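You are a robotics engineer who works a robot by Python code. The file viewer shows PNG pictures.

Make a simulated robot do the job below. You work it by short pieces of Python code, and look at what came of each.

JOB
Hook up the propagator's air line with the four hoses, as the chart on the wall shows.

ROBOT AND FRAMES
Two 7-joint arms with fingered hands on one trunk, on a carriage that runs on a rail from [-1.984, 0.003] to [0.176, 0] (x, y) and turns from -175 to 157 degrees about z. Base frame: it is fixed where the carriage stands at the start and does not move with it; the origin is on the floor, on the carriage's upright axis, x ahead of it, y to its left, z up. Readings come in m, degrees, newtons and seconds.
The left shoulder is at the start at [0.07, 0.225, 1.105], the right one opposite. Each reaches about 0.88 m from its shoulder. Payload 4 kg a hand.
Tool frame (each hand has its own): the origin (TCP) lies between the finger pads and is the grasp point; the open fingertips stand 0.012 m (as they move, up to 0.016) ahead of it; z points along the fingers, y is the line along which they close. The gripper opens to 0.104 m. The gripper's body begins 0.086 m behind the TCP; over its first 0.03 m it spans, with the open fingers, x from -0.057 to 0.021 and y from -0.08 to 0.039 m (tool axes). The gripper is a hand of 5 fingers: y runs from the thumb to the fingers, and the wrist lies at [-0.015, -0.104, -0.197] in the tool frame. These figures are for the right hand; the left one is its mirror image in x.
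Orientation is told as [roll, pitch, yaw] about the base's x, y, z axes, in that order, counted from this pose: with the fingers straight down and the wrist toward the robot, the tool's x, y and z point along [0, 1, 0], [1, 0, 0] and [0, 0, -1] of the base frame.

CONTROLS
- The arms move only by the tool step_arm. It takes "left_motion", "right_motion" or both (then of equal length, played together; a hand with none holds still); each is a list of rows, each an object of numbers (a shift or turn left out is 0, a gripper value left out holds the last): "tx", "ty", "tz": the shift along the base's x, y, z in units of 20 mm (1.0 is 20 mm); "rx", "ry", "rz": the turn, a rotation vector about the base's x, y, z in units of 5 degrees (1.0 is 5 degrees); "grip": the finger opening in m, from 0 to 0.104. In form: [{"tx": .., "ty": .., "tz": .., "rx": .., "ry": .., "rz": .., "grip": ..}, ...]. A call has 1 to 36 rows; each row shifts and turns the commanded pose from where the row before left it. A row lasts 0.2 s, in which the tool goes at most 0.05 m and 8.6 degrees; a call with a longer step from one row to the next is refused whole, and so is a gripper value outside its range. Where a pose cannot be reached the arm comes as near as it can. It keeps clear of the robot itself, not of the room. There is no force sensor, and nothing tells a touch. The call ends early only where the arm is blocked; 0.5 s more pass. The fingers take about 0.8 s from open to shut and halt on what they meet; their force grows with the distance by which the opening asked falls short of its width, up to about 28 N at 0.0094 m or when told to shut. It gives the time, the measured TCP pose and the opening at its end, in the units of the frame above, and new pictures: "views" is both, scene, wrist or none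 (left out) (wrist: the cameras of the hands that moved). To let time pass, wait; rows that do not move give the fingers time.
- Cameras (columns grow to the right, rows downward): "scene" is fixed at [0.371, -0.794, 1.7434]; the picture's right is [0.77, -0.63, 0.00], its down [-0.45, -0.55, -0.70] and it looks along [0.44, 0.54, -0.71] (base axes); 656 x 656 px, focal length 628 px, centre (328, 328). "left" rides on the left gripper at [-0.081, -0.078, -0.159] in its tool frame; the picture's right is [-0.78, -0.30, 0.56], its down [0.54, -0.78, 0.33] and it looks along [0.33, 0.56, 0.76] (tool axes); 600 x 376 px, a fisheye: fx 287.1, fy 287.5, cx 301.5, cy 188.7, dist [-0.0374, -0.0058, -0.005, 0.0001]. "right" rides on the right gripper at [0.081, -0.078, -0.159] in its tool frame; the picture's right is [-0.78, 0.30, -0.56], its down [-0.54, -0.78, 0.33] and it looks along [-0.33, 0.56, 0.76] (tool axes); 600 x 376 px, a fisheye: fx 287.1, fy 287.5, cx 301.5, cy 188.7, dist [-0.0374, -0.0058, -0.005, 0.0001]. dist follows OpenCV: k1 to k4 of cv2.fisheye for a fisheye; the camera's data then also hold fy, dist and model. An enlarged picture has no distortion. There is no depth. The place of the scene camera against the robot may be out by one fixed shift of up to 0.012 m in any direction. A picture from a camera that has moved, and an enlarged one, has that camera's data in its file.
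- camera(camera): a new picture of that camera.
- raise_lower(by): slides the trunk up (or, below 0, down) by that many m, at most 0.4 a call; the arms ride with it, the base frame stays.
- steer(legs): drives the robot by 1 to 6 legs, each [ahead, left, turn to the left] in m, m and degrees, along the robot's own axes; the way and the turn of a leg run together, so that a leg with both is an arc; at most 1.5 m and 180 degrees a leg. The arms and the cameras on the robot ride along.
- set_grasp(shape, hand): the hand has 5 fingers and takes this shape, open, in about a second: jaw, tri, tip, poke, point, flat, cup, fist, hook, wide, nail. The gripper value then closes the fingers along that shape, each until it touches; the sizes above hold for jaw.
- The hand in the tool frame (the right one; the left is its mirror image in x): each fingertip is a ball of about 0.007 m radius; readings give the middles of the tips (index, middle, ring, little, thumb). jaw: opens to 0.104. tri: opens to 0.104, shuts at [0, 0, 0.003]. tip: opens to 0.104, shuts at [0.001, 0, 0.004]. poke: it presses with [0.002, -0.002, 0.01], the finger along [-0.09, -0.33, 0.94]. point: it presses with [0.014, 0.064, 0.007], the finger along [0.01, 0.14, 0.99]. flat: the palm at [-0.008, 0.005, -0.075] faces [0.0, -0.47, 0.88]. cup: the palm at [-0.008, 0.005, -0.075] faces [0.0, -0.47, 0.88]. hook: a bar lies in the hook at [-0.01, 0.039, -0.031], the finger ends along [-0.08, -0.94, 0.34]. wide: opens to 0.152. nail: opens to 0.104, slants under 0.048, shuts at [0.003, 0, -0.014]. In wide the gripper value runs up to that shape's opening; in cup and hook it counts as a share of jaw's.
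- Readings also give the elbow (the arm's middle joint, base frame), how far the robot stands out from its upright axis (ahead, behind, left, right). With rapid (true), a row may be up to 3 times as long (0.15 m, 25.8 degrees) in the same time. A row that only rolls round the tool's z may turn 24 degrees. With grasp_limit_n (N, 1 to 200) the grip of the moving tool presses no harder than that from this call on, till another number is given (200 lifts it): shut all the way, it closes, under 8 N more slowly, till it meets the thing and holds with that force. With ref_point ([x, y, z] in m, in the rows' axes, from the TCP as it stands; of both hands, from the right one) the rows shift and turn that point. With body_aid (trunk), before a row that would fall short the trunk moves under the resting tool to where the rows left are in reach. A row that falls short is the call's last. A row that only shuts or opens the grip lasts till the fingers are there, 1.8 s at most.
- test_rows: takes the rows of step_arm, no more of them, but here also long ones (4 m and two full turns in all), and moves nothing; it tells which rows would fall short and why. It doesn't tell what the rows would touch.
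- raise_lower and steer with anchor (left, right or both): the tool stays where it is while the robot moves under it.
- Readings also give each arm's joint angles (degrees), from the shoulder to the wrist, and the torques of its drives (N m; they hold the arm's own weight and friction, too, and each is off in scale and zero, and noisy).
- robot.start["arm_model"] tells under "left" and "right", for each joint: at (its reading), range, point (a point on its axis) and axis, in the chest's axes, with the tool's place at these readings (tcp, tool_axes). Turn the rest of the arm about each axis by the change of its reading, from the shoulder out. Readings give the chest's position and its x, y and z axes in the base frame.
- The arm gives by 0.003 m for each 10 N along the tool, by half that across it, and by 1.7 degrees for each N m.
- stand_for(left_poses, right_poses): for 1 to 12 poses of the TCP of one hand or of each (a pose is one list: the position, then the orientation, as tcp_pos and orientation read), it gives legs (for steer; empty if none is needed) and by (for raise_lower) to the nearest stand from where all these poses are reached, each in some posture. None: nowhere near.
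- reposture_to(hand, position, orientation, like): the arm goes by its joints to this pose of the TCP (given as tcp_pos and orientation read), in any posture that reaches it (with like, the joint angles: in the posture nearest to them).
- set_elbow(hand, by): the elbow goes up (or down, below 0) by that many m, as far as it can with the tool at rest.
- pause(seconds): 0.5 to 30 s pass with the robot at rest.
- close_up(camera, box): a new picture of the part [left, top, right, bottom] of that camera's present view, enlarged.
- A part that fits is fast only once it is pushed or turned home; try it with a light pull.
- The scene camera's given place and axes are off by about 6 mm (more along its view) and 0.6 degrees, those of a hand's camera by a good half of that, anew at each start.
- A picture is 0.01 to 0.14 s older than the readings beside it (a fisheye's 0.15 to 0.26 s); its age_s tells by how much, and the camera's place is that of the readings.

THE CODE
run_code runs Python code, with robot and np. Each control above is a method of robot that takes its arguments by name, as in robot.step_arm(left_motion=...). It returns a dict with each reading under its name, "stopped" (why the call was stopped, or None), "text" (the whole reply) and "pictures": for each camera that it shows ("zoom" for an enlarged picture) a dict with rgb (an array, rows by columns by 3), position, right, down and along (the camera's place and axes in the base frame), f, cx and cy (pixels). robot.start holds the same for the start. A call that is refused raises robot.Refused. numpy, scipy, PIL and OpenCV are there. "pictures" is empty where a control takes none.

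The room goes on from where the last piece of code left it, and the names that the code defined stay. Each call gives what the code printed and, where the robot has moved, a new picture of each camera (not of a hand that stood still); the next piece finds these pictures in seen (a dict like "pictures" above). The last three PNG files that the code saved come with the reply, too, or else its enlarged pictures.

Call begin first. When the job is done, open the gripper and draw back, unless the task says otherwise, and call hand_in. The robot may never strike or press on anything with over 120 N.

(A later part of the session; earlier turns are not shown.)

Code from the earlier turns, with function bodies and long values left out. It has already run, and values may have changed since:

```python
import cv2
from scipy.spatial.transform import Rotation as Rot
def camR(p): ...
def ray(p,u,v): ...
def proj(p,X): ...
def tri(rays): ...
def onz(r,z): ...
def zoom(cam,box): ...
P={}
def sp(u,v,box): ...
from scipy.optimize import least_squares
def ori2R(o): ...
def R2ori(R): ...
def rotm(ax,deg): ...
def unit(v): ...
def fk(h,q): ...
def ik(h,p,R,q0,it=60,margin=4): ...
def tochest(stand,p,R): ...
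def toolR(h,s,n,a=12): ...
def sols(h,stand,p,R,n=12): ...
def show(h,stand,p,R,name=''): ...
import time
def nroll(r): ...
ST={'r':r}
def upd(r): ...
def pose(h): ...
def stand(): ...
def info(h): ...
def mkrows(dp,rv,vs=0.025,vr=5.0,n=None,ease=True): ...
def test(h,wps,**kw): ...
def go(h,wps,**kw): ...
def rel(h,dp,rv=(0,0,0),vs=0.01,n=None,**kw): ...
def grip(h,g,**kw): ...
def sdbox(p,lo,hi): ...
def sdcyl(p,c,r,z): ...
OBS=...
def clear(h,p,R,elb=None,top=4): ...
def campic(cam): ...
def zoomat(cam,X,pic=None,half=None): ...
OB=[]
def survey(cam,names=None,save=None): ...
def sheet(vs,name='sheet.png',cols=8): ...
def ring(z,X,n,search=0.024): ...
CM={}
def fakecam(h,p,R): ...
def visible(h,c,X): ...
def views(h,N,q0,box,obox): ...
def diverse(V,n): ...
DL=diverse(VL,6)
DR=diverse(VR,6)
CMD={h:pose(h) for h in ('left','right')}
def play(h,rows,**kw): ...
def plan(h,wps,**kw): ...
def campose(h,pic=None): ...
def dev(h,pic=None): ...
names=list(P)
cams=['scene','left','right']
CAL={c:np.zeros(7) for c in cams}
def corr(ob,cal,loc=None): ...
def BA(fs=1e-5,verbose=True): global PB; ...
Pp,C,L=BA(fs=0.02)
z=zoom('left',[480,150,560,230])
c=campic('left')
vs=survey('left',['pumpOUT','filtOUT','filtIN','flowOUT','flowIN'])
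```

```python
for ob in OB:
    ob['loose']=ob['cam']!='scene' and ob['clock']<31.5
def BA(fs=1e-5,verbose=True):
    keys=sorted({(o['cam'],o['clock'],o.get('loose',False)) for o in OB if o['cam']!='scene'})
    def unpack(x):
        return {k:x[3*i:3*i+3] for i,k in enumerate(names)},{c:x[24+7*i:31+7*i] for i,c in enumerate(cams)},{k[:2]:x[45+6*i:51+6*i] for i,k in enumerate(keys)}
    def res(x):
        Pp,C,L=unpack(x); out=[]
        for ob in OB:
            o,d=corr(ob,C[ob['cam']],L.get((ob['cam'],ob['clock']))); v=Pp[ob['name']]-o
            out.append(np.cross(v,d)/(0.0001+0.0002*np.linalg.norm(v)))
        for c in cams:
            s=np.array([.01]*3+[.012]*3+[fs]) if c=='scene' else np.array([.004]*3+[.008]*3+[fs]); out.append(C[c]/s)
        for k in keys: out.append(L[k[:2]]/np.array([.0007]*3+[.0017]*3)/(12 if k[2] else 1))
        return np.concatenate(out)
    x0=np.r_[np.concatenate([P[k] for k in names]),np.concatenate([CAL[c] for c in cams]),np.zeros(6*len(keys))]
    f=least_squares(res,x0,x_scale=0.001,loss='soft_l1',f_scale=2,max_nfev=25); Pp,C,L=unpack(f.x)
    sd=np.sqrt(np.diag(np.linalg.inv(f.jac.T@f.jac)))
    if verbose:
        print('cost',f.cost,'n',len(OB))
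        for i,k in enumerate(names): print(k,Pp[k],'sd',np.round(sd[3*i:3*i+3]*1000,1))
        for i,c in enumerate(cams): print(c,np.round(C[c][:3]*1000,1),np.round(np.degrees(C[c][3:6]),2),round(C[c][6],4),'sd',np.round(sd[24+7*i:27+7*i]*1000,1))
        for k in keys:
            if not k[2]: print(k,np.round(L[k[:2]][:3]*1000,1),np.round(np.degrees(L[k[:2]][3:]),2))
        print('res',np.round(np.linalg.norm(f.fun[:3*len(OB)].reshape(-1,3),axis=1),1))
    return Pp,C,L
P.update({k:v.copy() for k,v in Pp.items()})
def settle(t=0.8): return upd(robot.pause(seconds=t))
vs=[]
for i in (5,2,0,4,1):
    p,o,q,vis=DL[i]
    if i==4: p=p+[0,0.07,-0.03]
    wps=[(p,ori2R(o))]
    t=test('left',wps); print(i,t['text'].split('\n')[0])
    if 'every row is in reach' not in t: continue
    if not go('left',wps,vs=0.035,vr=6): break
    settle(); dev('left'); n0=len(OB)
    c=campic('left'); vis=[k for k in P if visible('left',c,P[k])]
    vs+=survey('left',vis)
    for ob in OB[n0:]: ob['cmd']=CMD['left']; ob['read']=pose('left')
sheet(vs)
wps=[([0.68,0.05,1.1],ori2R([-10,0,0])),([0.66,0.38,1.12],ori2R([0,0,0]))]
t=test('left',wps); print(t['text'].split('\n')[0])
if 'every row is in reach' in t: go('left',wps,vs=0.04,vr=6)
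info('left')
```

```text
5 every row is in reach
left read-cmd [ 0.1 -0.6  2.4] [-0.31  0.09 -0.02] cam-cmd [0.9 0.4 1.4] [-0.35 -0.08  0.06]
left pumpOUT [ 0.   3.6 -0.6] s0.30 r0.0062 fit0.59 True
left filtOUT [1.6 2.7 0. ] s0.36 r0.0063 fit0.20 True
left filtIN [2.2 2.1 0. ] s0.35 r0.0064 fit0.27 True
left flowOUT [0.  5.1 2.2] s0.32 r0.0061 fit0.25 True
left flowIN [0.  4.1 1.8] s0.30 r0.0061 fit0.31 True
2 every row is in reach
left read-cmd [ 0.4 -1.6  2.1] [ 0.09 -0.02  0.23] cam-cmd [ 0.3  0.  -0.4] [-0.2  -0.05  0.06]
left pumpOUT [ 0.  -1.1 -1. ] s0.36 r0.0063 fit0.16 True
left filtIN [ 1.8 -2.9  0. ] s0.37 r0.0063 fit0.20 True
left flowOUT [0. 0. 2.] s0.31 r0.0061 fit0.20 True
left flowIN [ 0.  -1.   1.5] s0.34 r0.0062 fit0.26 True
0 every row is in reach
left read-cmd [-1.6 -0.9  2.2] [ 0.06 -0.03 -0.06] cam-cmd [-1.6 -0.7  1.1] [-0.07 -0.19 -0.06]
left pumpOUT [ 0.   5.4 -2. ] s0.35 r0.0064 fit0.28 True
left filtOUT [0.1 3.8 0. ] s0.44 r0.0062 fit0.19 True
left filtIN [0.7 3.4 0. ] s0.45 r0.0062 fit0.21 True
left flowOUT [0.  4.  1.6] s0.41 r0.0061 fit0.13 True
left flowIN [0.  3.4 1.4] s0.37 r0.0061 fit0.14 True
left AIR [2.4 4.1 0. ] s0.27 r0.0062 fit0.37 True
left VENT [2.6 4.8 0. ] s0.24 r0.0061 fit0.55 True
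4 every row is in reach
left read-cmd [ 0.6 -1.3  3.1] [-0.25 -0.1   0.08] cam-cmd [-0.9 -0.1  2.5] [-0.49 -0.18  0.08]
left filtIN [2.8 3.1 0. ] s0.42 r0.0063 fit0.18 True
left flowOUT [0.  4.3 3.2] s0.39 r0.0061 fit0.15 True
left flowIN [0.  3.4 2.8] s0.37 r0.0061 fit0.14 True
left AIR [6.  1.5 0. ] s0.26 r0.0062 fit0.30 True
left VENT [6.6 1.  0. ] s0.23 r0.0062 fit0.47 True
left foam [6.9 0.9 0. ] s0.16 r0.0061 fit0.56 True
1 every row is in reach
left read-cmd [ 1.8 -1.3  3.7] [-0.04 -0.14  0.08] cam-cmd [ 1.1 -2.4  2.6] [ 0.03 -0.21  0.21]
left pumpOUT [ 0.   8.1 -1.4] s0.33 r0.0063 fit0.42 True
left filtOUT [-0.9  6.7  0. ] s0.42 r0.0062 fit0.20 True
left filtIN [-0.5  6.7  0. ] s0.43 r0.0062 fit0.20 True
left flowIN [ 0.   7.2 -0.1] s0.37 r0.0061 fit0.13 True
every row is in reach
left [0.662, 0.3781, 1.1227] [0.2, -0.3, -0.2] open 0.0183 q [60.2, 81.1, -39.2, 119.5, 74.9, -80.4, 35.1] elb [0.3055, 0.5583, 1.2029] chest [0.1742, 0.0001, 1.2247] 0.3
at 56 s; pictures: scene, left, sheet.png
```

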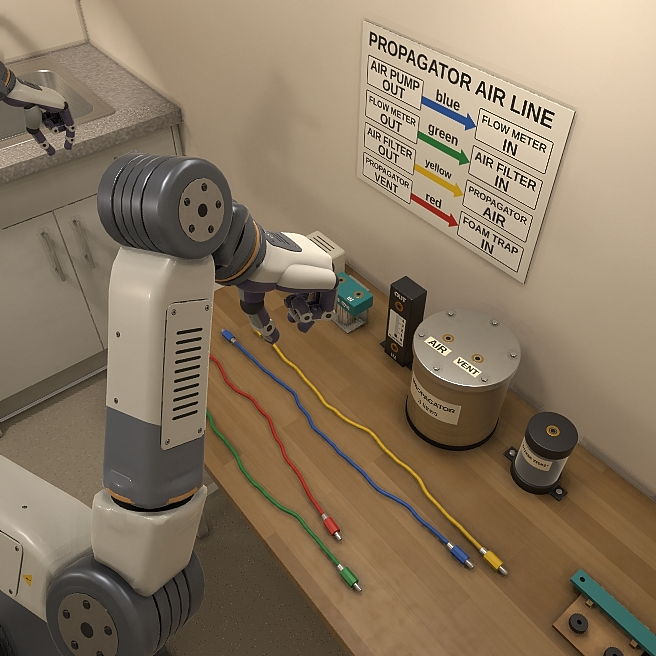

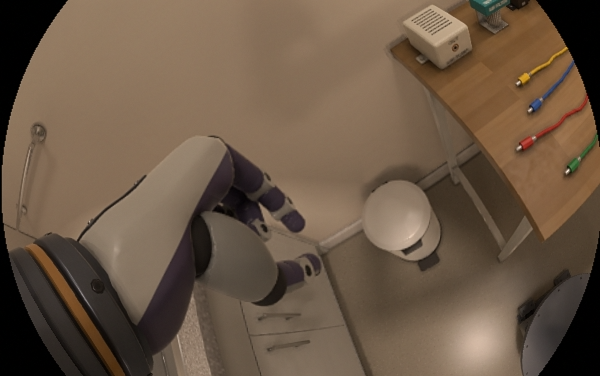

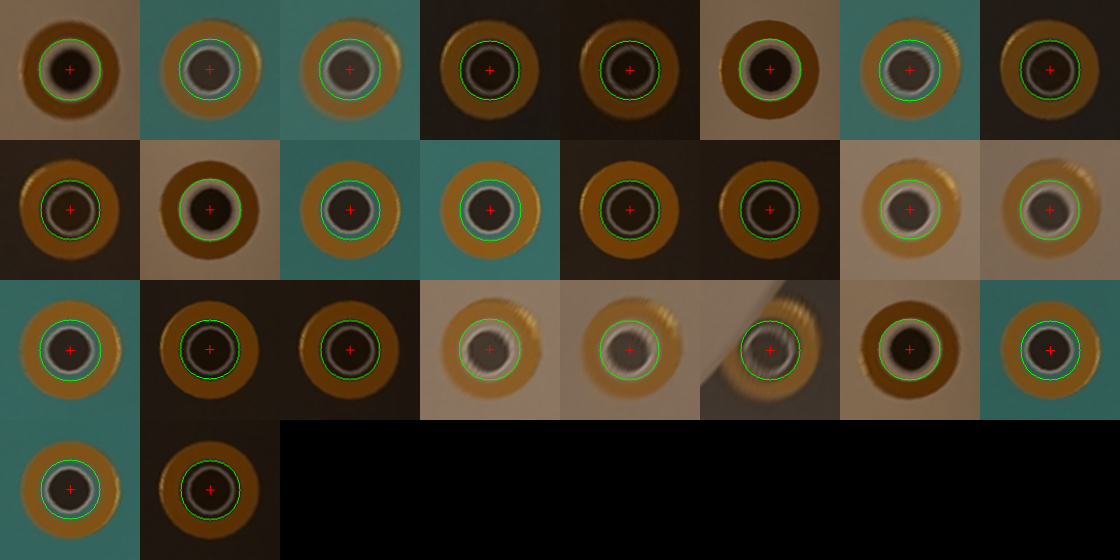

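```python
OBS.update({'prop':lambda p:sdcyl(p,(0.987,-0.405),0.088,1.006),'flow':lambda p:sdbox(p,[0.986,-0.27,0.8],[1.04,-0.22,1.01]),
 'filt':lambda p:sdbox(p,[0.96,-0.155,0.8],[1.03,-0.055,0.916]),'pump':lambda p:sdbox(p,[0.958,0.008,0.8],[1.07,0.10,0.9]),
 'foam':lambda p:sdcyl(p,(0.992,-0.58),0.04,0.949),'wall':lambda p:1.08-p[0]})
def repost(h,p,R,like=None):
    kw={} if like is None else {'like':[float(a) for a in like]}
    r=upd(robot.reposture_to(hand=h,position=[float(a) for a in p],orientation=[float(a) for a in R2ori(R)],**kw))
    CMD[h]=(np.array(p,float),R); info(h); return r
repost('right',[0.66,-0.40,1.2],ori2R([0,0,10]),[75,60,-60,110,70,-80,40]); settle(); dev('right')
vs=[]
for i in (0,4,5,3,2,1):
    p,o,q,vis=DR[i]
    if i==3: p=p+[-0.02,0,0.02]
    wps=[(p,ori2R(o))]
    t=test('right',wps); print(i,t['text'].split('\n')[0])
    if 'every row is in reach' not in t: continue
    if not go('right',wps,vs=0.035,vr=6): break
    settle(); dev('right'); n0=len(OB)
    c=campic('right'); vis=[k for k in P if visible('right',c,P[k])]
    vs+=survey('right',vis)
    for ob in OB[n0:]: ob['cmd']=CMD['right']; ob['read']=pose('right')
sheet(vs); info('right')
```

```text
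right [0.6618, -0.3992, 1.2008] [0.0, 0.0, 9.8] open 0.0186 q [73.0, 79.7, -40.3, 109.8, 86.4, -87.1, 18.2] elb [0.3209, -0.5579, 1.2246] chest [0.1746, -0.001, 1.2329] 0.3
right read-cmd [-0.3  0.1 -0.3] [ 0.   0.  -0.2] cam-cmd [-0.1  0.   0.4] [-0.2   0.2  -0.19]
0 every row is in reach
right read-cmd [-0.3 -1.4  0.6] [-0.04  0.23 -0.03] cam-cmd [ 0.3 -0.  -0.2] [-0.12  0.22 -0.09]
right filtOUT [-8.5 -3.2  0. ] s0.26 r0.0060 fit0.73 True
right filtIN [-7.6 -2.   0. ] s0.37 r0.0061 fit0.26 True
right flowOUT [ 0.   3.4 -8.1] s0.38 r0.0061 fit0.17 True
right flowIN [  0.    3.5 -10.7] s0.31 r0.0062 fit0.25 True
right AIR [-3.7  2.7  0. ] s0.38 r0.0060 fit0.10 True
right VENT [-3.   4.3  0. ] s0.37 r0.0060 fit0.18 True
right foam [-1.4  7.8  0. ] s0.39 r0.0059 fit0.13 True
4 every row is in reach
right read-cmd [ 1.3  1.3 -2.1] [-0.14 -0.15  0.26] cam-cmd [-0.8  1.  -1.4] [-0.26 -0.09  0.19]
right pumpOUT [  0.   16.4 -17.1] s0.02 r0.0058 fit4.00 False
right filtOUT [-10.2   4.5   0. ] s0.33 r0.0062 fit0.39 True
right filtIN [-9.5  4.7  0. ] s0.35 r0.0062 fit0.28 True
right flowIN [  0.   12.9 -10. ] s0.34 r0.0063 fit0.27 True
right VENT [-7.9  4.2  0. ] s0.36 r0.0060 fit0.14 True
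right foam [-6.3  8.4  0. ] s0.38 r0.0059 fit0.13 True
5 every row is in reach
right read-cmd [-0.1  0.  -1. ] [-0.09  0.12  0.16] cam-cmd [-0.9 -0.5 -1.2] [-0.24  0.34 -0.08]
right pumpOUT [ 0.   7.7 -8.5] s0.33 r0.0065 fit0.39 True
right filtOUT [-10.5   0.8   0. ] s0.35 r0.0061 fit0.27 True
right filtIN [-9.3  2.2  0. ] s0.36 r0.0061 fit0.25 True
right flowOUT [ 0.   5.6 -4.3] s0.40 r0.0061 fit0.15 True
right flowIN [ 0.   4.7 -4.3] s0.40 r0.0061 fit0.20 True
3 every row is in reach
right read-cmd [ 1.2 -0.5 -1.1] [ 0.08 -0.19 -0.03] cam-cmd [ 1.7  0.4 -0.7] [ 0.09 -0.08 -0.19]
right filtOUT [-6.7  4.9  0. ] s0.37 r0.0059 fit0.20 True
right filtIN [-6.4  6.9  0. ] s0.36 r0.0059 fit0.08 True
right flowOUT [ 0.   6.9 -4.2] s0.37 r0.0060 fit0.17 True
right flowIN [ 0.   5.2 -3.4] s0.39 r0.0061 fit0.21 True
2 every row is in reach
right read-cmd [ 0.7 -0.3  0.8] [ 0.2  -0.13 -0.08] cam-cmd [ 0.8 -0.6  0.9] [ 0.17 -0.47 -0.11]
right pumpOUT [ 0.  -2.2 -7.3] s0.37 r0.0064 fit0.23 True
right filtOUT [-5.6 -2.8  0. ] s0.42 r0.0061 fit0.19 True
right filtIN [-4.9 -2.1  0. ] s0.42 r0.0061 fit0.23 True
right flowOUT [ 0.  -1.1 -3.1] s0.40 r0.0061 fit0.18 True
right flowIN [ 0.  -2.6 -3.3] s0.39 r0.0061 fit0.20 True
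right AIR [-3.1  4.1  0. ] s0.30 r0.0061 fit0.29 True
right VENT [-2.4  5.1  0. ] s0.28 r0.0061 fit0.38 True
1 every row is in reach
right read-cmd [-0.1 -1.1 -0.3] [ 0.16  0.18 -0.  ] cam-cmd [-1.4  0.4  0.8] [-0.19  0.36  0.06]
right pumpOUT [  0.   11.2 -10.6] s0.35 r0.0065 fit0.25 True
right filtOUT [-6.3  9.4  0. ] s0.42 r0.0061 fit0.15 True
right filtIN [-5.6 10.   0. ] s0.43 r0.0061 fit0.20 True
right flowOUT [ 0.   9.6 -4.5] s0.39 r0.0061 fit0.24 True
right flowIN [ 0.   9.6 -5. ] s0.36 r0.0061 fit0.25 True
right AIR [-3.9 17.1  0. ] s0.32 r0.0060 fit0.20 True
right VENT [-3.5 19.3  0. ] s0.30 r0.0060 fit0.29 True
right [0.6869, -0.1036, 1.1013] [20.0, 9.7, -17.6] open 0.0186 q [67.7, 37.8, -49.9, 120.7, 57.4, -102.9, 90.3] elb [0.5055, -0.4232, 1.1361] chest [0.1742, 0.0005, 1.2279] 0.3
at 88 s; pictures: scene, right, sheet.png
```

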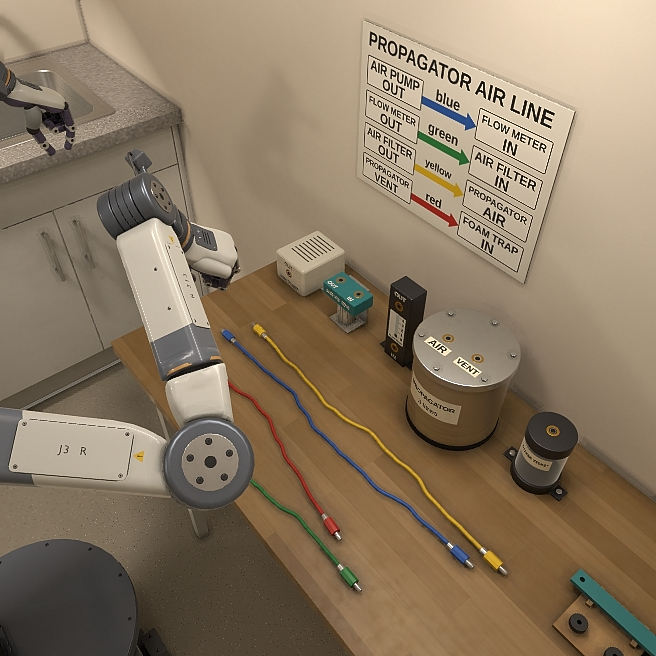

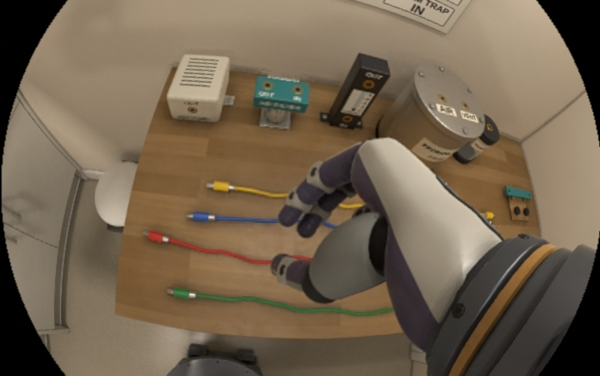

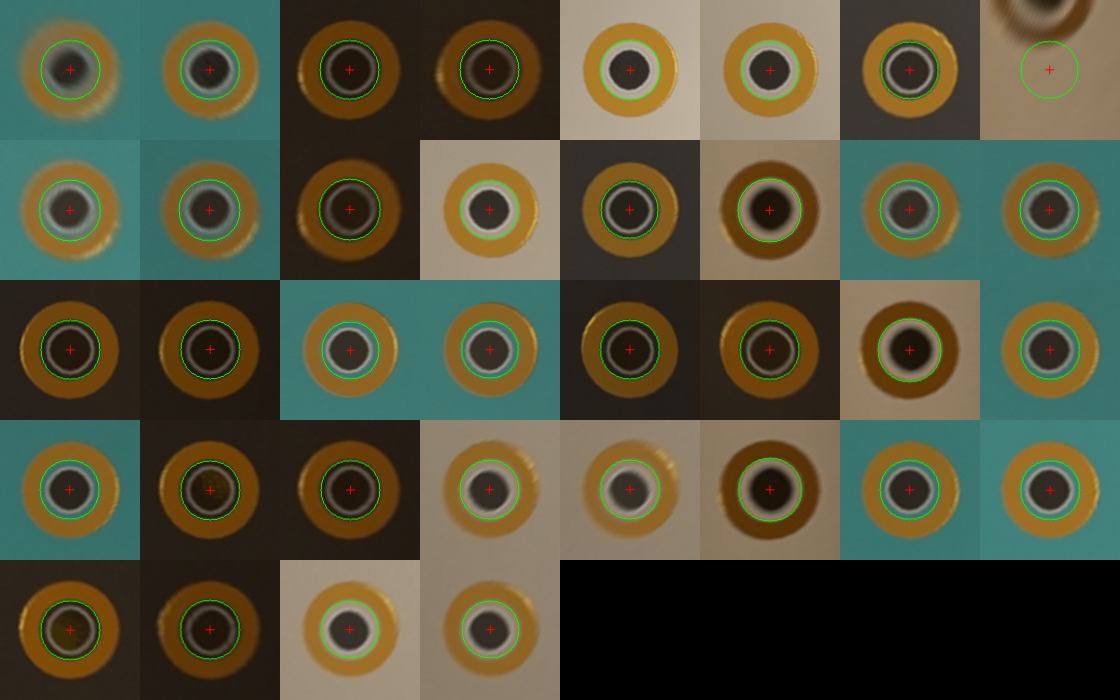

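```python
t0=time.time(); Pp,C,L=BA(fs=0.01); Pp,C,L=BA(); print(time.time()-t0)
```

```text
cost 16.03146633783184 n 109
pumpOUT [0.9575 0.0546 0.8596] sd [0.8 0.5 0.8]
filtOUT [ 0.9916 -0.0785  0.9121] sd [0.7 0.5 0.6]
filtIN [ 0.9917 -0.1326  0.9121] sd [0.7 0.5 0.6]
flowOUT [ 0.9874 -0.2458  0.9651] sd [0.6 0.6 0.6]
flowIN [ 0.9874 -0.2459  0.8559] sd [0.7 0.6 0.7]
AIR [ 0.9694 -0.3768  1.0005] sd [0.6 0.7 0.6]
VENT [ 0.973  -0.4367  1.0007] sd [0.7 0.7 0.6]
foam [ 0.9972 -0.5812  0.9429] sd [0.9 1.  0.9]
scene [ 5.3  6.  -1.6] [ 0.13 -0.23 -0.33] 0.0018 sd [3.3 3.1 6.7]
left [2.5 0.1 1.6] [0.04 0.22 0.1 ] -0.0007 sd [0.6 0.6 1.1]
right [ 2.8 -0.6 -3.4] [0.03 0.38 0.37] -0.0016 sd [0.6 0.6 0.9]
('left', 32.1, False) [0.1 0.3 0.4] [-0.03 -0.02  0.04]
('left', 36.0, False) [ 0.1 -0.5 -0.2] [ 0.03  0.01 -0.02]
('left', 39.9, False) [0.2 0.5 0.4] [ 0.02 -0.04  0.02]
('left', 43.8, False) [0.3 0.2 0.2] [ 0.02 -0.04  0.03]
('left', 46.8, False) [-0.  -0.4 -0.5] [ 0.06  0.03 -0.02]
('left', 51.9, False) [-0.1  0.2  0.3] [-0.02 -0.02  0.03]
('right', 66.7, False) [-0.5 -0.2  0.3] [-0.04  0.02 -0.07]
('right', 70.2, False) [ 0.6  0.  -0.3] [-0.06 -0.04 -0.05]
('right', 73.8, False) [-0.   0.4  0.4] [ 0.06 -0.05  0.04]
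('right', 77.5, False) [-0.6 -0.3 -0.5] [-0.02  0.05 -0.04]
('right', 82.3, False) [-0.4 -0.   0.1] [-0.04  0.09  0.03]
('right', 87.8, False) [ 0.4 -0.2 -0.5] [ 0.01  0.01 -0.04]
res [0.2 0.1 0.2 0.3 0.1 0.1 0.1 0.1 0.1 0.1 0.2 0.3 0.2 0.1 0.6 0.3 0.4 0.1 0.1 0.  0.2 0.2 0.1 0.1 0.  0.  0.  0.  0.2 0.2 0.  0.1 0.1 0.1 0.1 0.  0.
 0.1 0.1 0.3 0.1 0.2 0.1 0.1 0.1 0.2 0.4 0.5 0.3 0.1 0.4 0.4 0.3 0.3 0.2 0.  0.1 0.1 0.1 0.  0.2 0.4 0.2 0.3 0.1 0.3 0.5 0.2 0.2 0.4 0.2 0.5 0.3 0.5
 0.4 0.2 0.3 0.4 0.3 0.3 0.5 0.2 0.5 0.4 0.1 0.2 0.2 0.2 0.  0.2 0.2 0.4 0.2 0.4 0.3 0.3 0.2 0.2 0.1 0.7 0.4 0.  0.5 0.4 0.3 0.6 0.1 0.2 0.2]
cost 16.383557082098413 n 109
pumpOUT [0.9574 0.0546 0.8597] sd [0.8 0.5 0.8]
filtOUT [ 0.9916 -0.0785  0.9122] sd [0.7 0.5 0.6]
filtIN [ 0.9916 -0.1326  0.9122] sd [0.7 0.5 0.6]
flowOUT [ 0.9874 -0.2458  0.9651] sd [0.6 0.6 0.6]
flowIN [ 0.9873 -0.2459  0.856 ] sd [0.7 0.6 0.7]
AIR [ 0.9694 -0.3768  1.0006] sd [0.6 0.7 0.6]
VENT [ 0.973  -0.4367  1.0007] sd [0.7 0.7 0.6]
foam [ 0.9972 -0.5813  0.9429] sd [0.9 1.  0.9]
scene [ 5.4  6.  -3.7] [ 0.14 -0.23 -0.33] 0.0 sd [3.3 3.1 2.7]
left [2.5 0.1 1.8] [0.03 0.21 0.1 ] -0.0 sd [0.6 0.6 0.7]
right [ 2.9 -0.7 -2.9] [0.03 0.39 0.37] -0.0 sd [0.6 0.6 0.7]
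('left', 32.1, False) [0.1 0.3 0.4] [-0.03 -0.02  0.04]
('left', 36.0, False) [ 0.1 -0.5 -0.2] [ 0.03  0.01 -0.02]
('left', 39.9, False) [0.2 0.5 0.4] [ 0.02 -0.04  0.03]
('left', 43.8, False) [0.3 0.2 0.2] [ 0.02 -0.04  0.03]
('left', 46.8, False) [ 0.  -0.5 -0.5] [ 0.06  0.02 -0.02]
('left', 51.9, False) [-0.2  0.2  0.4] [-0.02 -0.02  0.02]
('right', 66.7, False) [-0.6 -0.3  0.3] [-0.04  0.01 -0.06]
('right', 70.2, False) [ 0.6  0.  -0.3] [-0.06 -0.03 -0.05]
('right', 73.8, False) [0.  0.4 0.4] [ 0.06 -0.05  0.05]
('right', 77.5, False) [-0.8 -0.2 -0.5] [-0.03  0.05 -0.03]
('right', 82.3, False) [-0.4 -0.   0. ] [-0.04  0.08  0.02]
('right', 87.8, False) [ 0.5 -0.2 -0.6] [ 0.01  0.02 -0.04]
res [0.2 0.1 0.1 0.3 0.1 0.1 0.2 0.1 0.1 0.2 0.2 0.3 0.2 0.2 0.6 0.2 0.3 0.1 0.1 0.  0.2 0.2 0.1 0.1 0.  0.  0.  0.  0.2 0.2 0.  0.1 0.1 0.1 0.1 0.  0.
 0.1 0.1 0.3 0.1 0.2 0.1 0.1 0.1 0.2 0.3 0.5 0.3 0.1 0.4 0.4 0.3 0.3 0.2 0.1 0.2 0.1 0.1 0.  0.2 0.4 0.2 0.3 0.2 0.3 0.5 0.2 0.3 0.4 0.2 0.5 0.3 0.5
 0.5 0.2 0.3 0.5 0.3 0.3 0.5 0.2 0.5 0.4 0.  0.2 0.2 0.1 0.1 0.2 0.1 0.4 0.2 0.4 0.4 0.3 0.3 0.2 0.1 0.7 0.4 0.1 0.5 0.4 0.4 0.7 0.2 0.2 0.2]
40.124245405197144
at 88 s; pictures: none, as the robot has not moved
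```

```python
P.update({k:v.copy() for k,v in Pp.items()}); CAL={c:v.copy() for c,v in C.items()}
import pickle; pickle.dump((P,CAL),open('cal.pkl','wb'))
def fix(p,cam):
    d=dict(p); R=camR(p); c=CAL[cam]; R2=R@Rot.from_rotvec(c[3:6]).as_matrix()
    d.update(position=np.array(p['position'])+R@c[:3],right=R2[:,0],down=R2[:,1],along=R2[:,2],cam=cam); return d
def zoom(cam,box): return fix(robot.close_up(camera=cam,box=[int(round(b)) for b in box])['pictures']['zoom'],cam)
def rawpic(cam): return robot.camera(camera=cam)['pictures'][cam]
def campic(cam): return fix(rawpic(cam),cam)
def dev(h):
    p,R=CMD[h]; p1,R1=pose(h); p2,R2=campose(h,rawpic(h))
    f=lambda a,b:np.round(np.degrees(Rot.from_matrix(a@b.T).as_rotvec()),2)
    print(h,'read-cmd',np.round((p1-p)*1000,1),f(R1,R),'cam-cmd',np.round((p2-p)*1000,1),f(R2,R))
X=np.array([0.826,-0.02,0.83])
za=zoomat('scene',X); zb=zoomat('right',X,half=32); zc=zoomat('left',X,half=32)
for z in (za,zb,zc): print(z['f'],z['rgb'].shape)
```

```text
3742.8 (656, 656, 3)
2238.2 (600, 600, 3)
737.7 (600, 600, 3)
at 88 s; pictures: 288_zoom.png, 290_zoom.png, 292_zoom.png
```

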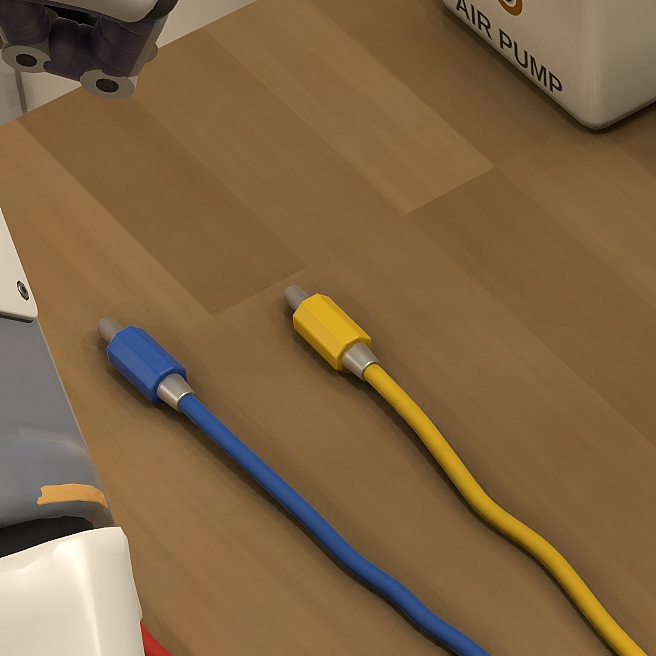

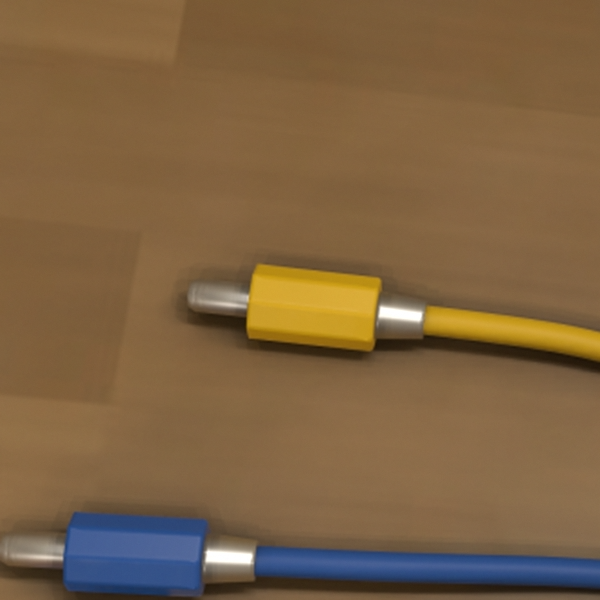

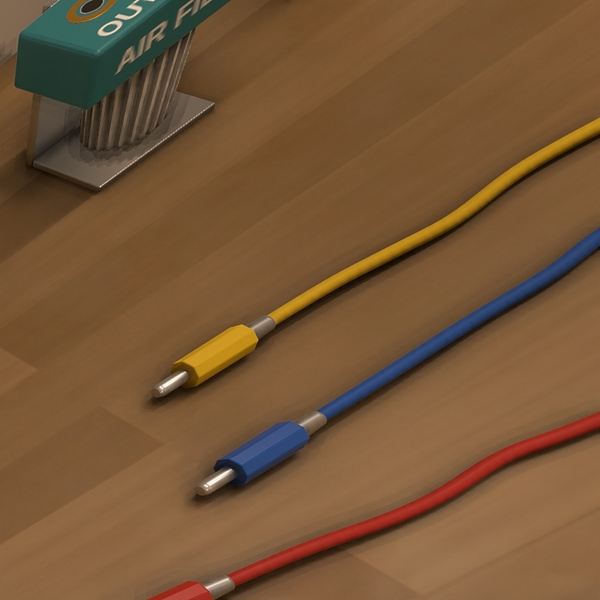

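```python
from scipy.spatial import ConvexHull
DIM=dict(Lb=0.030,W=0.018,Ls=0.016,rs=0.004)
def projN(z,X):
    c=(np.asarray(X)-z['position'])@camR(z); return np.stack([z['cx']+z['f']*c[...,0]/c[...,2],z['cy']+z['f']*c[...,1]/c[...,2]],-1)
def cscore(im,col):
    im=im.astype('f4'); R,G,B=im[...,0],im[...,1],im[...,2]; s=R+G+B+25
    return {'y':((G-B)/s-0.24)/0.1,'b':((B-R)/s-0.08)/0.2,'g':((G-R)/s-0.06)/0.15,'r':((R-G)/s-0.29)/0.17}[col]
def frame(s,up=(0,0,1)):
    s=unit(s); u=np.array(up,float); u=unit(u-s*(u@s)); return np.array([s,np.cross(u,s),u]).T
def bodyV(D):
    a=np.radians(22.5+45*np.arange(8)); r=D['W']/2/np.cos(np.radians(22.5))
    return np.array([[x,r*np.cos(t),r*np.sin(t)] for x in(-D['Lb']/2,D['Lb']/2) for t in a])
def stemV(D,n=24):
    a=np.linspace(0,2*np.pi,n,endpoint=False); x0=D['Lb']/2; x1=x0+D['Ls']
    return np.array([[x,r*np.cos(t),r*np.sin(t)] for x,r in((x0,D['rs']),(x1-0.0016,D['rs']),(x1,D['rs']-0.0012)) for t in a])
def samples(z,c,R,D,kind):
    V=bodyV(D) if kind==0 else stemV(D); uv=projN(z,c+V@R.T); hv=ConvexHull(uv).vertices; cen=uv.mean(0)
    ppm=z['f']/((c-z['position'])@z['along'])/1000; out=[]
    for i,j in zip(hv,np.roll(hv,-1)):
        e=uv[j]-uv[i]; l=np.linalg.norm(e)
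        if l<1e-6: continue
        n=np.array([e[1],-e[0]])/l
        if n@(uv[i]-cen)<0: n=-n
        if kind==1 and i<24 and j<24: continue
        m=max(1,int(l/ppm/1.0))
        for t in (np.arange(m)+0.5)/m: out.append((i,j,t,n[0],n[1]))
    return np.array(out),ppm
def spts(sm,D,kind):
    V=bodyV(D) if kind==0 else stemV(D); return V[sm[:,0].astype(int)]*(1-sm[:,2:3])+V[sm[:,1].astype(int)]*sm[:,2:3]
def fitplug(zs,c,R,col,dims=False,ranges=(6,4,3,2,1.2,0.8,0.8),prior=None,stem=True,verbose=True,save='fit.png'):
    c=np.array(c,float); D=dict(DIM); pre=[(cv2.GaussianBlur(z['rgb'].astype('f4'),(0,0),1.0)) for z in zs]; cs=[np.clip(cscore(p,col),-1,1).astype('f4') for p in pre]
    for rg in ranges:
        data=[]
        for z,im,sc in zip(zs,pre,cs):
            H,W=sc.shape
            for kind in ((0,1) if (rg<=1.3 and stem) else (0,)):
                sm,ppm=samples(z,c,R,D,kind); uv=projN(z,c+spts(sm,D,kind)@R.T); n=sm[:,3:5]
                ts=np.arange(-rg*ppm-3,rg*ppm+3.01,0.5); X=(uv[:,0:1]+n[:,0:1]*ts-0.5).astype('f4'); Y=(uv[:,1:2]+n[:,1:2]*ts-0.5).astype('f4')
                pr=cv2.remap(sc,X,Y,cv2.INTER_LINEAR); pi=cv2.remap(im,X,Y,cv2.INTER_LINEAR)
                if kind==0:
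                    g=-(pr[:,8:]-pr[:,:-8]); g=g*((pr[:,:-8]>0)&(pr[:,8:]<0.2)); thr=0.3
                else:
                    ch=(pi[...,0]-pi[...,2])/(pi.sum(-1)+25)
                    g=np.abs(ch[:,8:]-ch[:,:-8])*8+np.linalg.norm(pi[:,8:]-pi[:,:-8],axis=-1)/(pi[:,4:-4].sum(-1)/3+20)*0.4; g=g*(pr.max(1,keepdims=True)<0); thr=0.2
                tt=ts[4:-4]; k=(g*np.exp(-0.5*(tt/(rg*ppm))**2)).argmax(1); gm=g[np.arange(len(k)),k]
                wv=np.clip(g-0.7*gm[:,None],0,None)*(np.abs(tt[None]-tt[k][:,None])<4)+1e-9; te=(wv*tt).sum(1)/wv.sum(1)
                ok=(gm>thr)&(uv[:,0]>8)&(uv[:,0]<W-8)&(uv[:,1]>8)&(uv[:,1]<H-8)
                if ok.any(): data.append((z,kind,sm[ok],(uv+n*te[:,None])[ok],ppm))
        def un(x):
            D2=dict(D)
            if dims and rg<=2:
                for i,k in enumerate(DIM): D2[k]=D[k]+x[6+i]*1e-3
            return c+x[:3]*1e-3,R@Rot.from_rotvec(np.radians(x[3:6])).as_matrix(),D2
        def res(x):
            c2,R2,D2=un(x); o=[((projN(z,c2+spts(sm,D2,kd)@R2.T)-e)*sm[:,3:5]).sum(1)/ppm*(1 if kd==0 else 0.7) for z,kd,sm,e,ppm in data]
            o.append(x[:3]*0.02); o.append(x[3:6]*np.array([0.03 if rg>2 else 0.008,0.01,0.01])); o.append(x[6:]*0.05)
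            if prior is not None: o.append(np.atleast_1d(prior(c2,R2)))
            return np.concatenate(o)
        f=least_squares(res,np.zeros(10),loss='cauchy',f_scale=max(0.15,rg/4)); c,R,D=un(f.x)
    vs=[]
    for z in zs:
        ppm=z['f']/((c-z['position'])@z['along'])/1000; u0=projN(z,c+R[:,0]*0.008); k=400/(70*ppm)
        M=np.array([[k,0,200-k*(u0[0]-0.5)],[0,k,200-k*(u0[1]-0.5)]]); im=cv2.warpAffine(z['rgb'],M,(400,400),flags=cv2.INTER_CUBIC)
        T=lambda uv:np.round(((uv-u0)*k+200)*8).astype('i4')
        for V in (bodyV(D),stemV(D)):
            uv=projN(z,c+V@R.T); cv2.polylines(im,[T(uv[ConvexHull(uv).vertices])],True,(0,255,255),1,cv2.LINE_AA,3)
        for zz,kd,sm,e,_ in data:
            if zz is z:
                for q in T(e): cv2.circle(im,tuple(int(a) for a in q),8,(255,0,255),-1,cv2.LINE_AA,3)
        vs.append(im)
    if save: sheet(vs,save,cols=min(3,len(vs)))
    n=sum(len(d[2]) for d in data)
    if verbose: print('plug',col,'c',c,'s',R[:,0],'up',R[:,2],'n',n,'med %.2f'%np.median(np.abs(f.fun[:n])),{k:round(v*1000,2) for k,v in D.items()} if dims else '')
    return c,R,D
X,e=tri([ray(za,331,333),ray(zb,314,308),ray(zc,214,355)]); print(X,e)
c,R,D=fitplug([za,zb,zc],X,frame([0,1,0]),'y',dims=True,ranges=(4,3,2,2,1.2,1.2,0.8,0.8))
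```

```text
[ 0.8259 -0.0209  0.8277] [0.00039558093343880247, 0.00040207632524336416, 0.0007920693044879917]
plug y c [ 0.8257 -0.0265  0.8276] s [ 0.0264  0.9986 -0.0469] up [-0.0456  0.0481  0.9978] n 314 med 0.21 {'Lb': np.float64(36.32), 'W': np.float64(14.75), 'Ls': np.float64(13.59), 'rs': np.float64(3.26)}
at 88 s; pictures: fit.png
```

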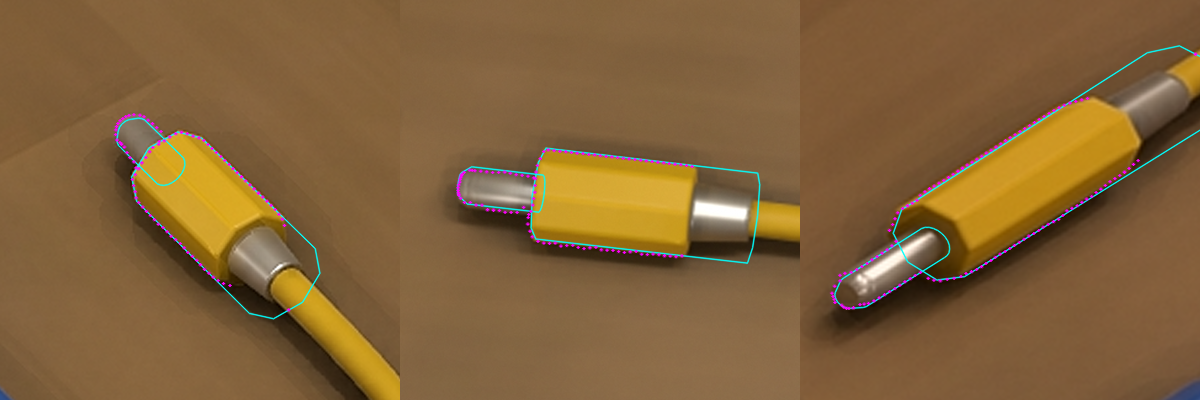

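```python
DIM=dict(Lb=0.026,W=0.016,Ls=0.014,rs=0.0035)
c,R,D=fitplug([za,zb,zc],X,frame([0,1,0]),'y',dims=True,ranges=(2.1,2.1,1.2,1.2,0.8,0.8))
c2,R2,D=fitplug([za,zb,zc],tri([ray(za,146,364),ray(zb,135,554),ray(zc,262,454)])[0],frame([0.1,1,0]),'b',dims=True,ranges=(2.1,2.1,1.2,1.2,0.8,0.8),save='fit2.png')
```

```text
plug y c [ 0.8261 -0.0206  0.827 ] s [ 0.0298  0.9983 -0.0499] up [0.3284 0.0374 0.9438] n 345 med 0.20 {'Lb': np.float64(24.12), 'W': np.float64(15.88), 'Ls': np.float64(13.77), 'rs': np.float64(3.23)}
plug b c [0.7688 0.0064 0.8273] s [-0.048   0.9988 -0.0093] up [-0.1177  0.0036  0.993 ] n 325 med 0.17 {'Lb': np.float64(25.25), 'W': np.float64(13.95), 'Ls': np.float64(14.07), 'rs': np.float64(2.71)}
at 88 s; pictures: fit.png, fit2.png
```

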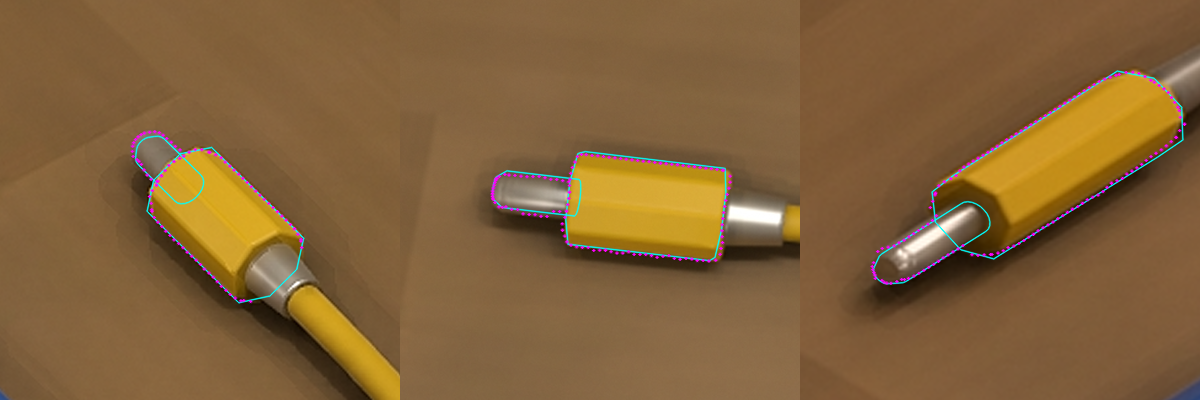

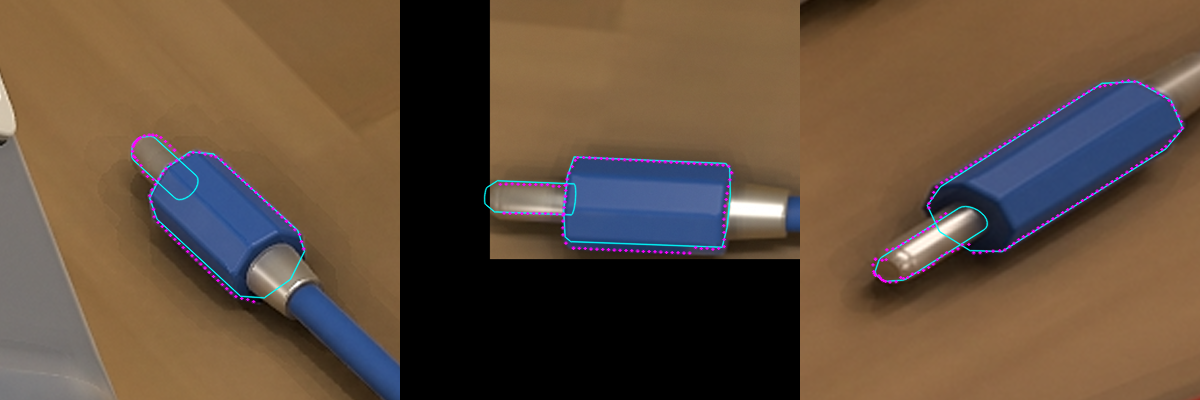

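```python
DIM=dict(Lb=0.025,W=0.0154,Ls=0.014,rs=0.0032)
def fitplug(zs,c,R,col,dims=False,ranges=(5,3,2.1,1.2,0.8,0.8),prior=None,stem=True,verbose=True,save='fit.png',offs=0.6):
    c=np.array(c,float); D=dict(DIM); pre=[(cv2.GaussianBlur(z['rgb'].astype('f4'),(0,0),1.0)) for z in zs]; cs=[np.clip(cscore(p,col),-1,1).astype('f4') for p in pre]
    off=np.zeros((len(zs),2)); offs=np.broadcast_to(offs,(len(zs),))
    for rg in ranges:
        data=[]
        for iz,(z,im,sc) in enumerate(zip(zs,pre,cs)):
            H,W=sc.shape
            for kind in ((0,1) if (rg<=1.3 and stem) else (0,)):
                sm,ppm=samples(z,c,R,D,kind); uv=projN(z,c+spts(sm,D,kind)@R.T)+off[iz]*ppm; n=sm[:,3:5]
                ts=np.arange(-rg*ppm-3,rg*ppm+3.01,0.5); X=(uv[:,0:1]+n[:,0:1]*ts-0.5).astype('f4'); Y=(uv[:,1:2]+n[:,1:2]*ts-0.5).astype('f4')
                pr=cv2.remap(sc,X,Y,cv2.INTER_LINEAR); pi=cv2.remap(im,X,Y,cv2.INTER_LINEAR)
                if kind==0:
                    g=-(pr[:,8:]-pr[:,:-8]); g=g*((pr[:,:-8]>0)&(pr[:,8:]<0.2)); thr=0.3
                else:
                    ch=(pi[...,0]-pi[...,2])/(pi.sum(-1)+25)
                    g=np.abs(ch[:,8:]-ch[:,:-8])*8+np.linalg.norm(pi[:,8:]-pi[:,:-8],axis=-1)/(pi[:,4:-4].sum(-1)/3+20)*0.4; g=g*(pr.max(1,keepdims=True)<0); thr=0.2
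                tt=ts[4:-4]; k=(g*np.exp(-0.5*(tt/(rg*ppm))**2)).argmax(1); gm=g[np.arange(len(k)),k]
                wv=np.clip(g-0.7*gm[:,None],0,None)*(np.abs(tt[None]-tt[k][:,None])<4)+1e-9; te=(wv*tt).sum(1)/wv.sum(1)
                ok=(gm>thr)&(uv[:,0]>8)&(uv[:,0]<W-8)&(uv[:,1]>8)&(uv[:,1]<H-8)
                if ok.any(): data.append((iz,kind,sm[ok],(uv+n*te[:,None])[ok],ppm))
        def un(x):
            D2=dict(D)
            if dims and rg<=2:
                for i,k in enumerate(DIM): D2[k]=float(D[k]+x[6+i]*1e-3)
            return c+x[:3]*1e-3,R@Rot.from_rotvec(np.radians(x[3:6])).as_matrix(),D2,off+x[10:].reshape(-1,2)
        def res(x):
            c2,R2,D2,o2=un(x); o=[((projN(zs[iz],c2+spts(sm,D2,kd)@R2.T)+o2[iz]*ppm-e)*sm[:,3:5]).sum(1)/ppm*(1 if kd==0 else 0.7) for iz,kd,sm,e,ppm in data]
            o.append(x[:3]*0.003); o.append(x[3:6]*np.array([0.05 if rg>2.5 else 0.005,0.005,0.005])); o.append(x[6:10]*0.05); o.append((o2/offs[:,None]).ravel()*0.1)
            if prior is not None: o.append(np.atleast_1d(prior(c2,R2))*0.1)
            return np.concatenate(o)
        f=least_squares(res,np.zeros(10+2*len(zs)),loss='cauchy',f_scale=max(0.2,rg/4)); c,R,D,off=un(f.x)
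    vs=[]
    for iz,z in enumerate(zs):
        ppm=z['f']/((c-z['position'])@z['along'])/1000; u0=projN(z,c+R[:,0]*0.008); k=400/(64*ppm)
        M=np.array([[k,0,200-k*(u0[0]-0.5)],[0,k,200-k*(u0[1]-0.5)]]); im=cv2.warpAffine(z['rgb'],M,(400,400),flags=cv2.INTER_CUBIC)
        T=lambda uv:np.round(((uv-u0)*k+200)*8).astype('i4')
        for V in (bodyV(D),stemV(D)):
            uv=projN(z,c+V@R.T)+off[iz]*ppm; cv2.polylines(im,[T(uv[ConvexHull(uv).vertices])],True,(0,255,255),1,cv2.LINE_AA,3)
        for zz,kd,sm,e,_ in data:
            if zz==iz:
                for q in T(e): cv2.circle(im,tuple(int(a) for a in q),8,(255,0,255),-1,cv2.LINE_AA,3)
        vs.append(im)
    if save: sheet(vs,save,cols=min(3,len(vs)))
    n=sum(len(d[2]) for d in data)
    if verbose: print('plug',col,'c',c,'s',R[:,0],'up',R[:,2],'n',n,'med %.2f'%np.median(np.abs(f.fun[:n])),'off',np.round(off,1).tolist(),{k:round(v*1000,2) for k,v in D.items()} if dims else '')
    ST['off']=off
    return c,R,D
cy_,Ry_,D=fitplug([za,zb,zc],c,frame([0,1,0]),'y',dims=True,ranges=(3,2.1,1.2,1.2,0.8,0.8))
cb_,Rb_,D=fitplug([za,zb,zc],c2,frame([0,1,0]),'b',dims=True,ranges=(3,2.1,1.2,1.2,0.8,0.8),save='fit2.png')
TZ=0.8195
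upd(robot.set_grasp(shape='tip',hand='right')); grip('right',0.036)
PIN=np.array([0,-0.0005,0.0038])
def graspose(h,c,s,a=25,back=0.001,dz=0.0008):
    s=unit([s[0],s[1],0]); R=toolR(h,s,[0,0,-1],a); return np.array(c)-s*back+[0,0,dz]-R@PIN,R
pg,Rg=graspose('right',cy_,Ry_[:,0]); print(pg,R2ori(Rg),clear('right',pg,Rg))
wps=[(pg+[0,0,0.16],Rg),(pg+[0,0,0.04],Rg)]
t=test('right',wps+[(pg,Rg)]); print(t['text'].split('\n')[0])
if 'every row is in reach' in t: go('right',wps); settle(); dev('right'); info('right')
```

```text
plug y c [ 0.826  -0.0206  0.8272] s [ 0.0061  0.9998 -0.0178] up [-0.0113  0.0179  0.9998] n 340 med 0.10 off [[0.3, 0.3], [0.2, 0.4], [-0.5, -0.0]] {'Lb': 24.92, 'W': 14.93, 'Ls': 13.48, 'rs': 3.3}
plug b c [0.7687 0.0066 0.8277] s [-0.0408  0.9991 -0.0087] up [-0.3144 -0.0046  0.9493] n 304 med 0.07 off [[0.1, 0.6], [-0.0, 0.4], [-0.1, 0.0]] {'Lb': 24.5, 'W': 14.96, 'Ls': 14.58, 'rs': 2.6}
[ 0.8265 -0.0232  0.8314] [25.      0.     -0.3487] [(0.021, 'pip4', 'table'), (0.024, 'thb2', 'table'), (0.036, 'pip1', 'table'), (0.05, 'kn4', 'table')]
every row is in reach
right read-cmd [ 0.3  0.6 -0.1] [ 0.    0.2  -0.05] cam-cmd [-1.3  0.6  1. ] [-0.41  0.19 -0.04]
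right [0.8268, -0.0226, 0.8713] [25.0, 0.2, -0.4] open 0.0341 q [51.5, 24.5, -62.2, 83.2, 37.5, -53.6, 62.8] elb [0.4963, -0.3478, 1.0366] chest [0.1743, 0.0003, 1.2247] 0.3
at 95 s; pictures: scene, right, fit.png, fit2.png
```

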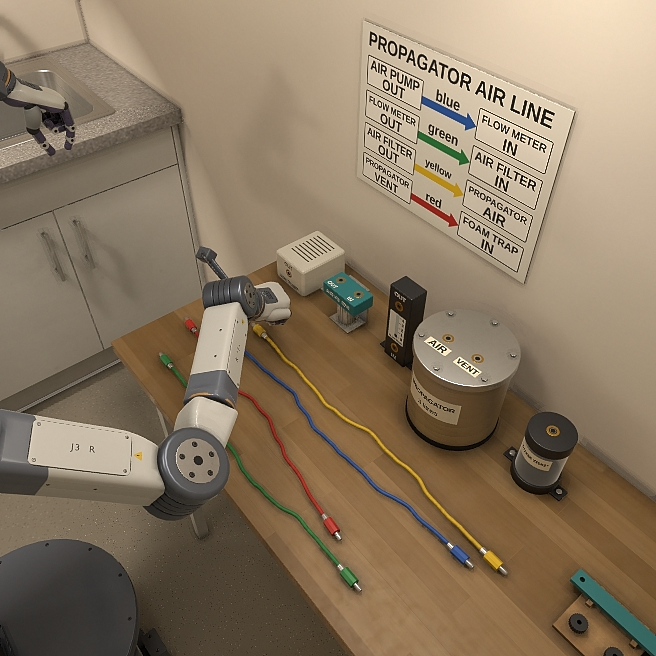

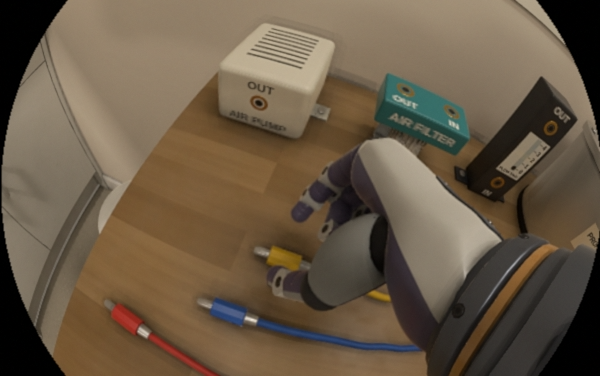

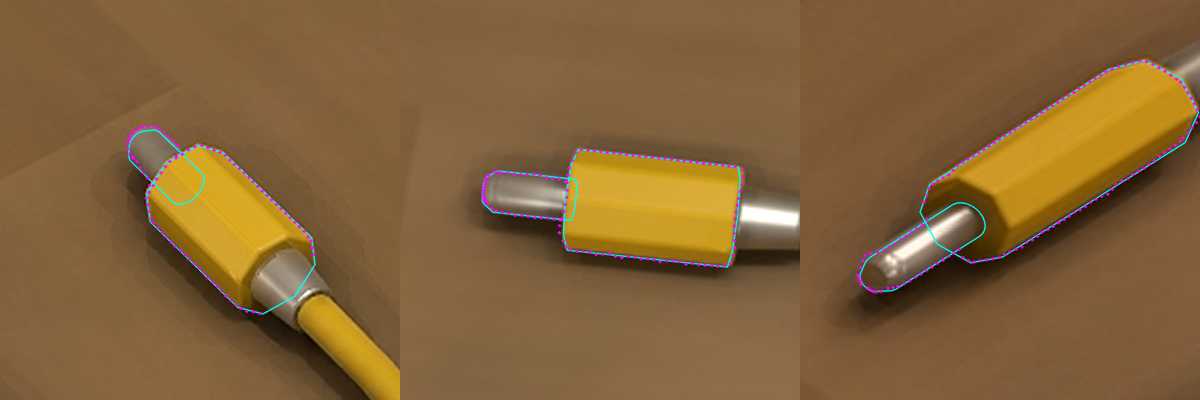

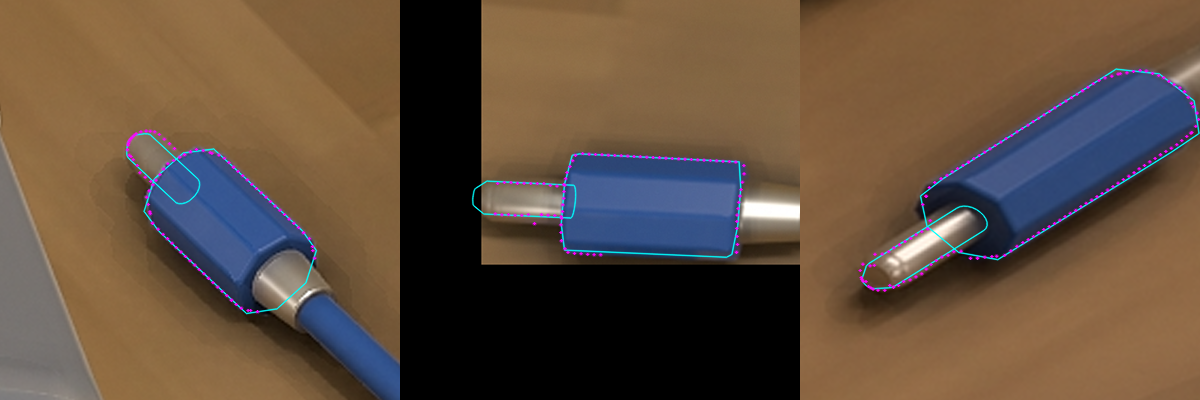

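```python
DIM=dict(Lb=0.025,W=0.015,Ls=0.0137,rs=0.0032); TZ=0.82
go('right',[(pg+[0,0,0.008],Rg)],vs=0.012); go('right',[(pg,Rg)],vs=0.003); settle(); dev('right'); info('right'); print(ST['r']['right_fingertips'])
z1=zoomat('right',cy_,half=50); z2=zoomat('left',cy_,half=32); z3=zoomat('scene',cy_)
```

```text
right read-cmd [-0.3 -0.8  1.2] [-0.2   0.1  -0.05] cam-cmd [-0.9  0.2  1.5] [-0.37  0.17 -0.07]
right [0.8262, -0.024, 0.8326] [24.8, 0.1, -0.4] open 0.0368 q [49.2, 23.2, -63.8, 78.5, 35.8, -48.1, 62.4] elb [0.4939, -0.3435, 1.023] chest [0.1749, -0.0009, 1.2257] 0.3
[[-0.0002, 0.0248, 0.0041], [-0.0091, -0.0036, -0.0464], [-0.0248, -0.0074, -0.0554], [-0.0359, -0.0077, -0.0619], [0.0001, -0.0264, 0.0018]]
at 98 s; pictures: scene, right, 305_zoom.png, 307_zoom.png, 309_zoom.png
```

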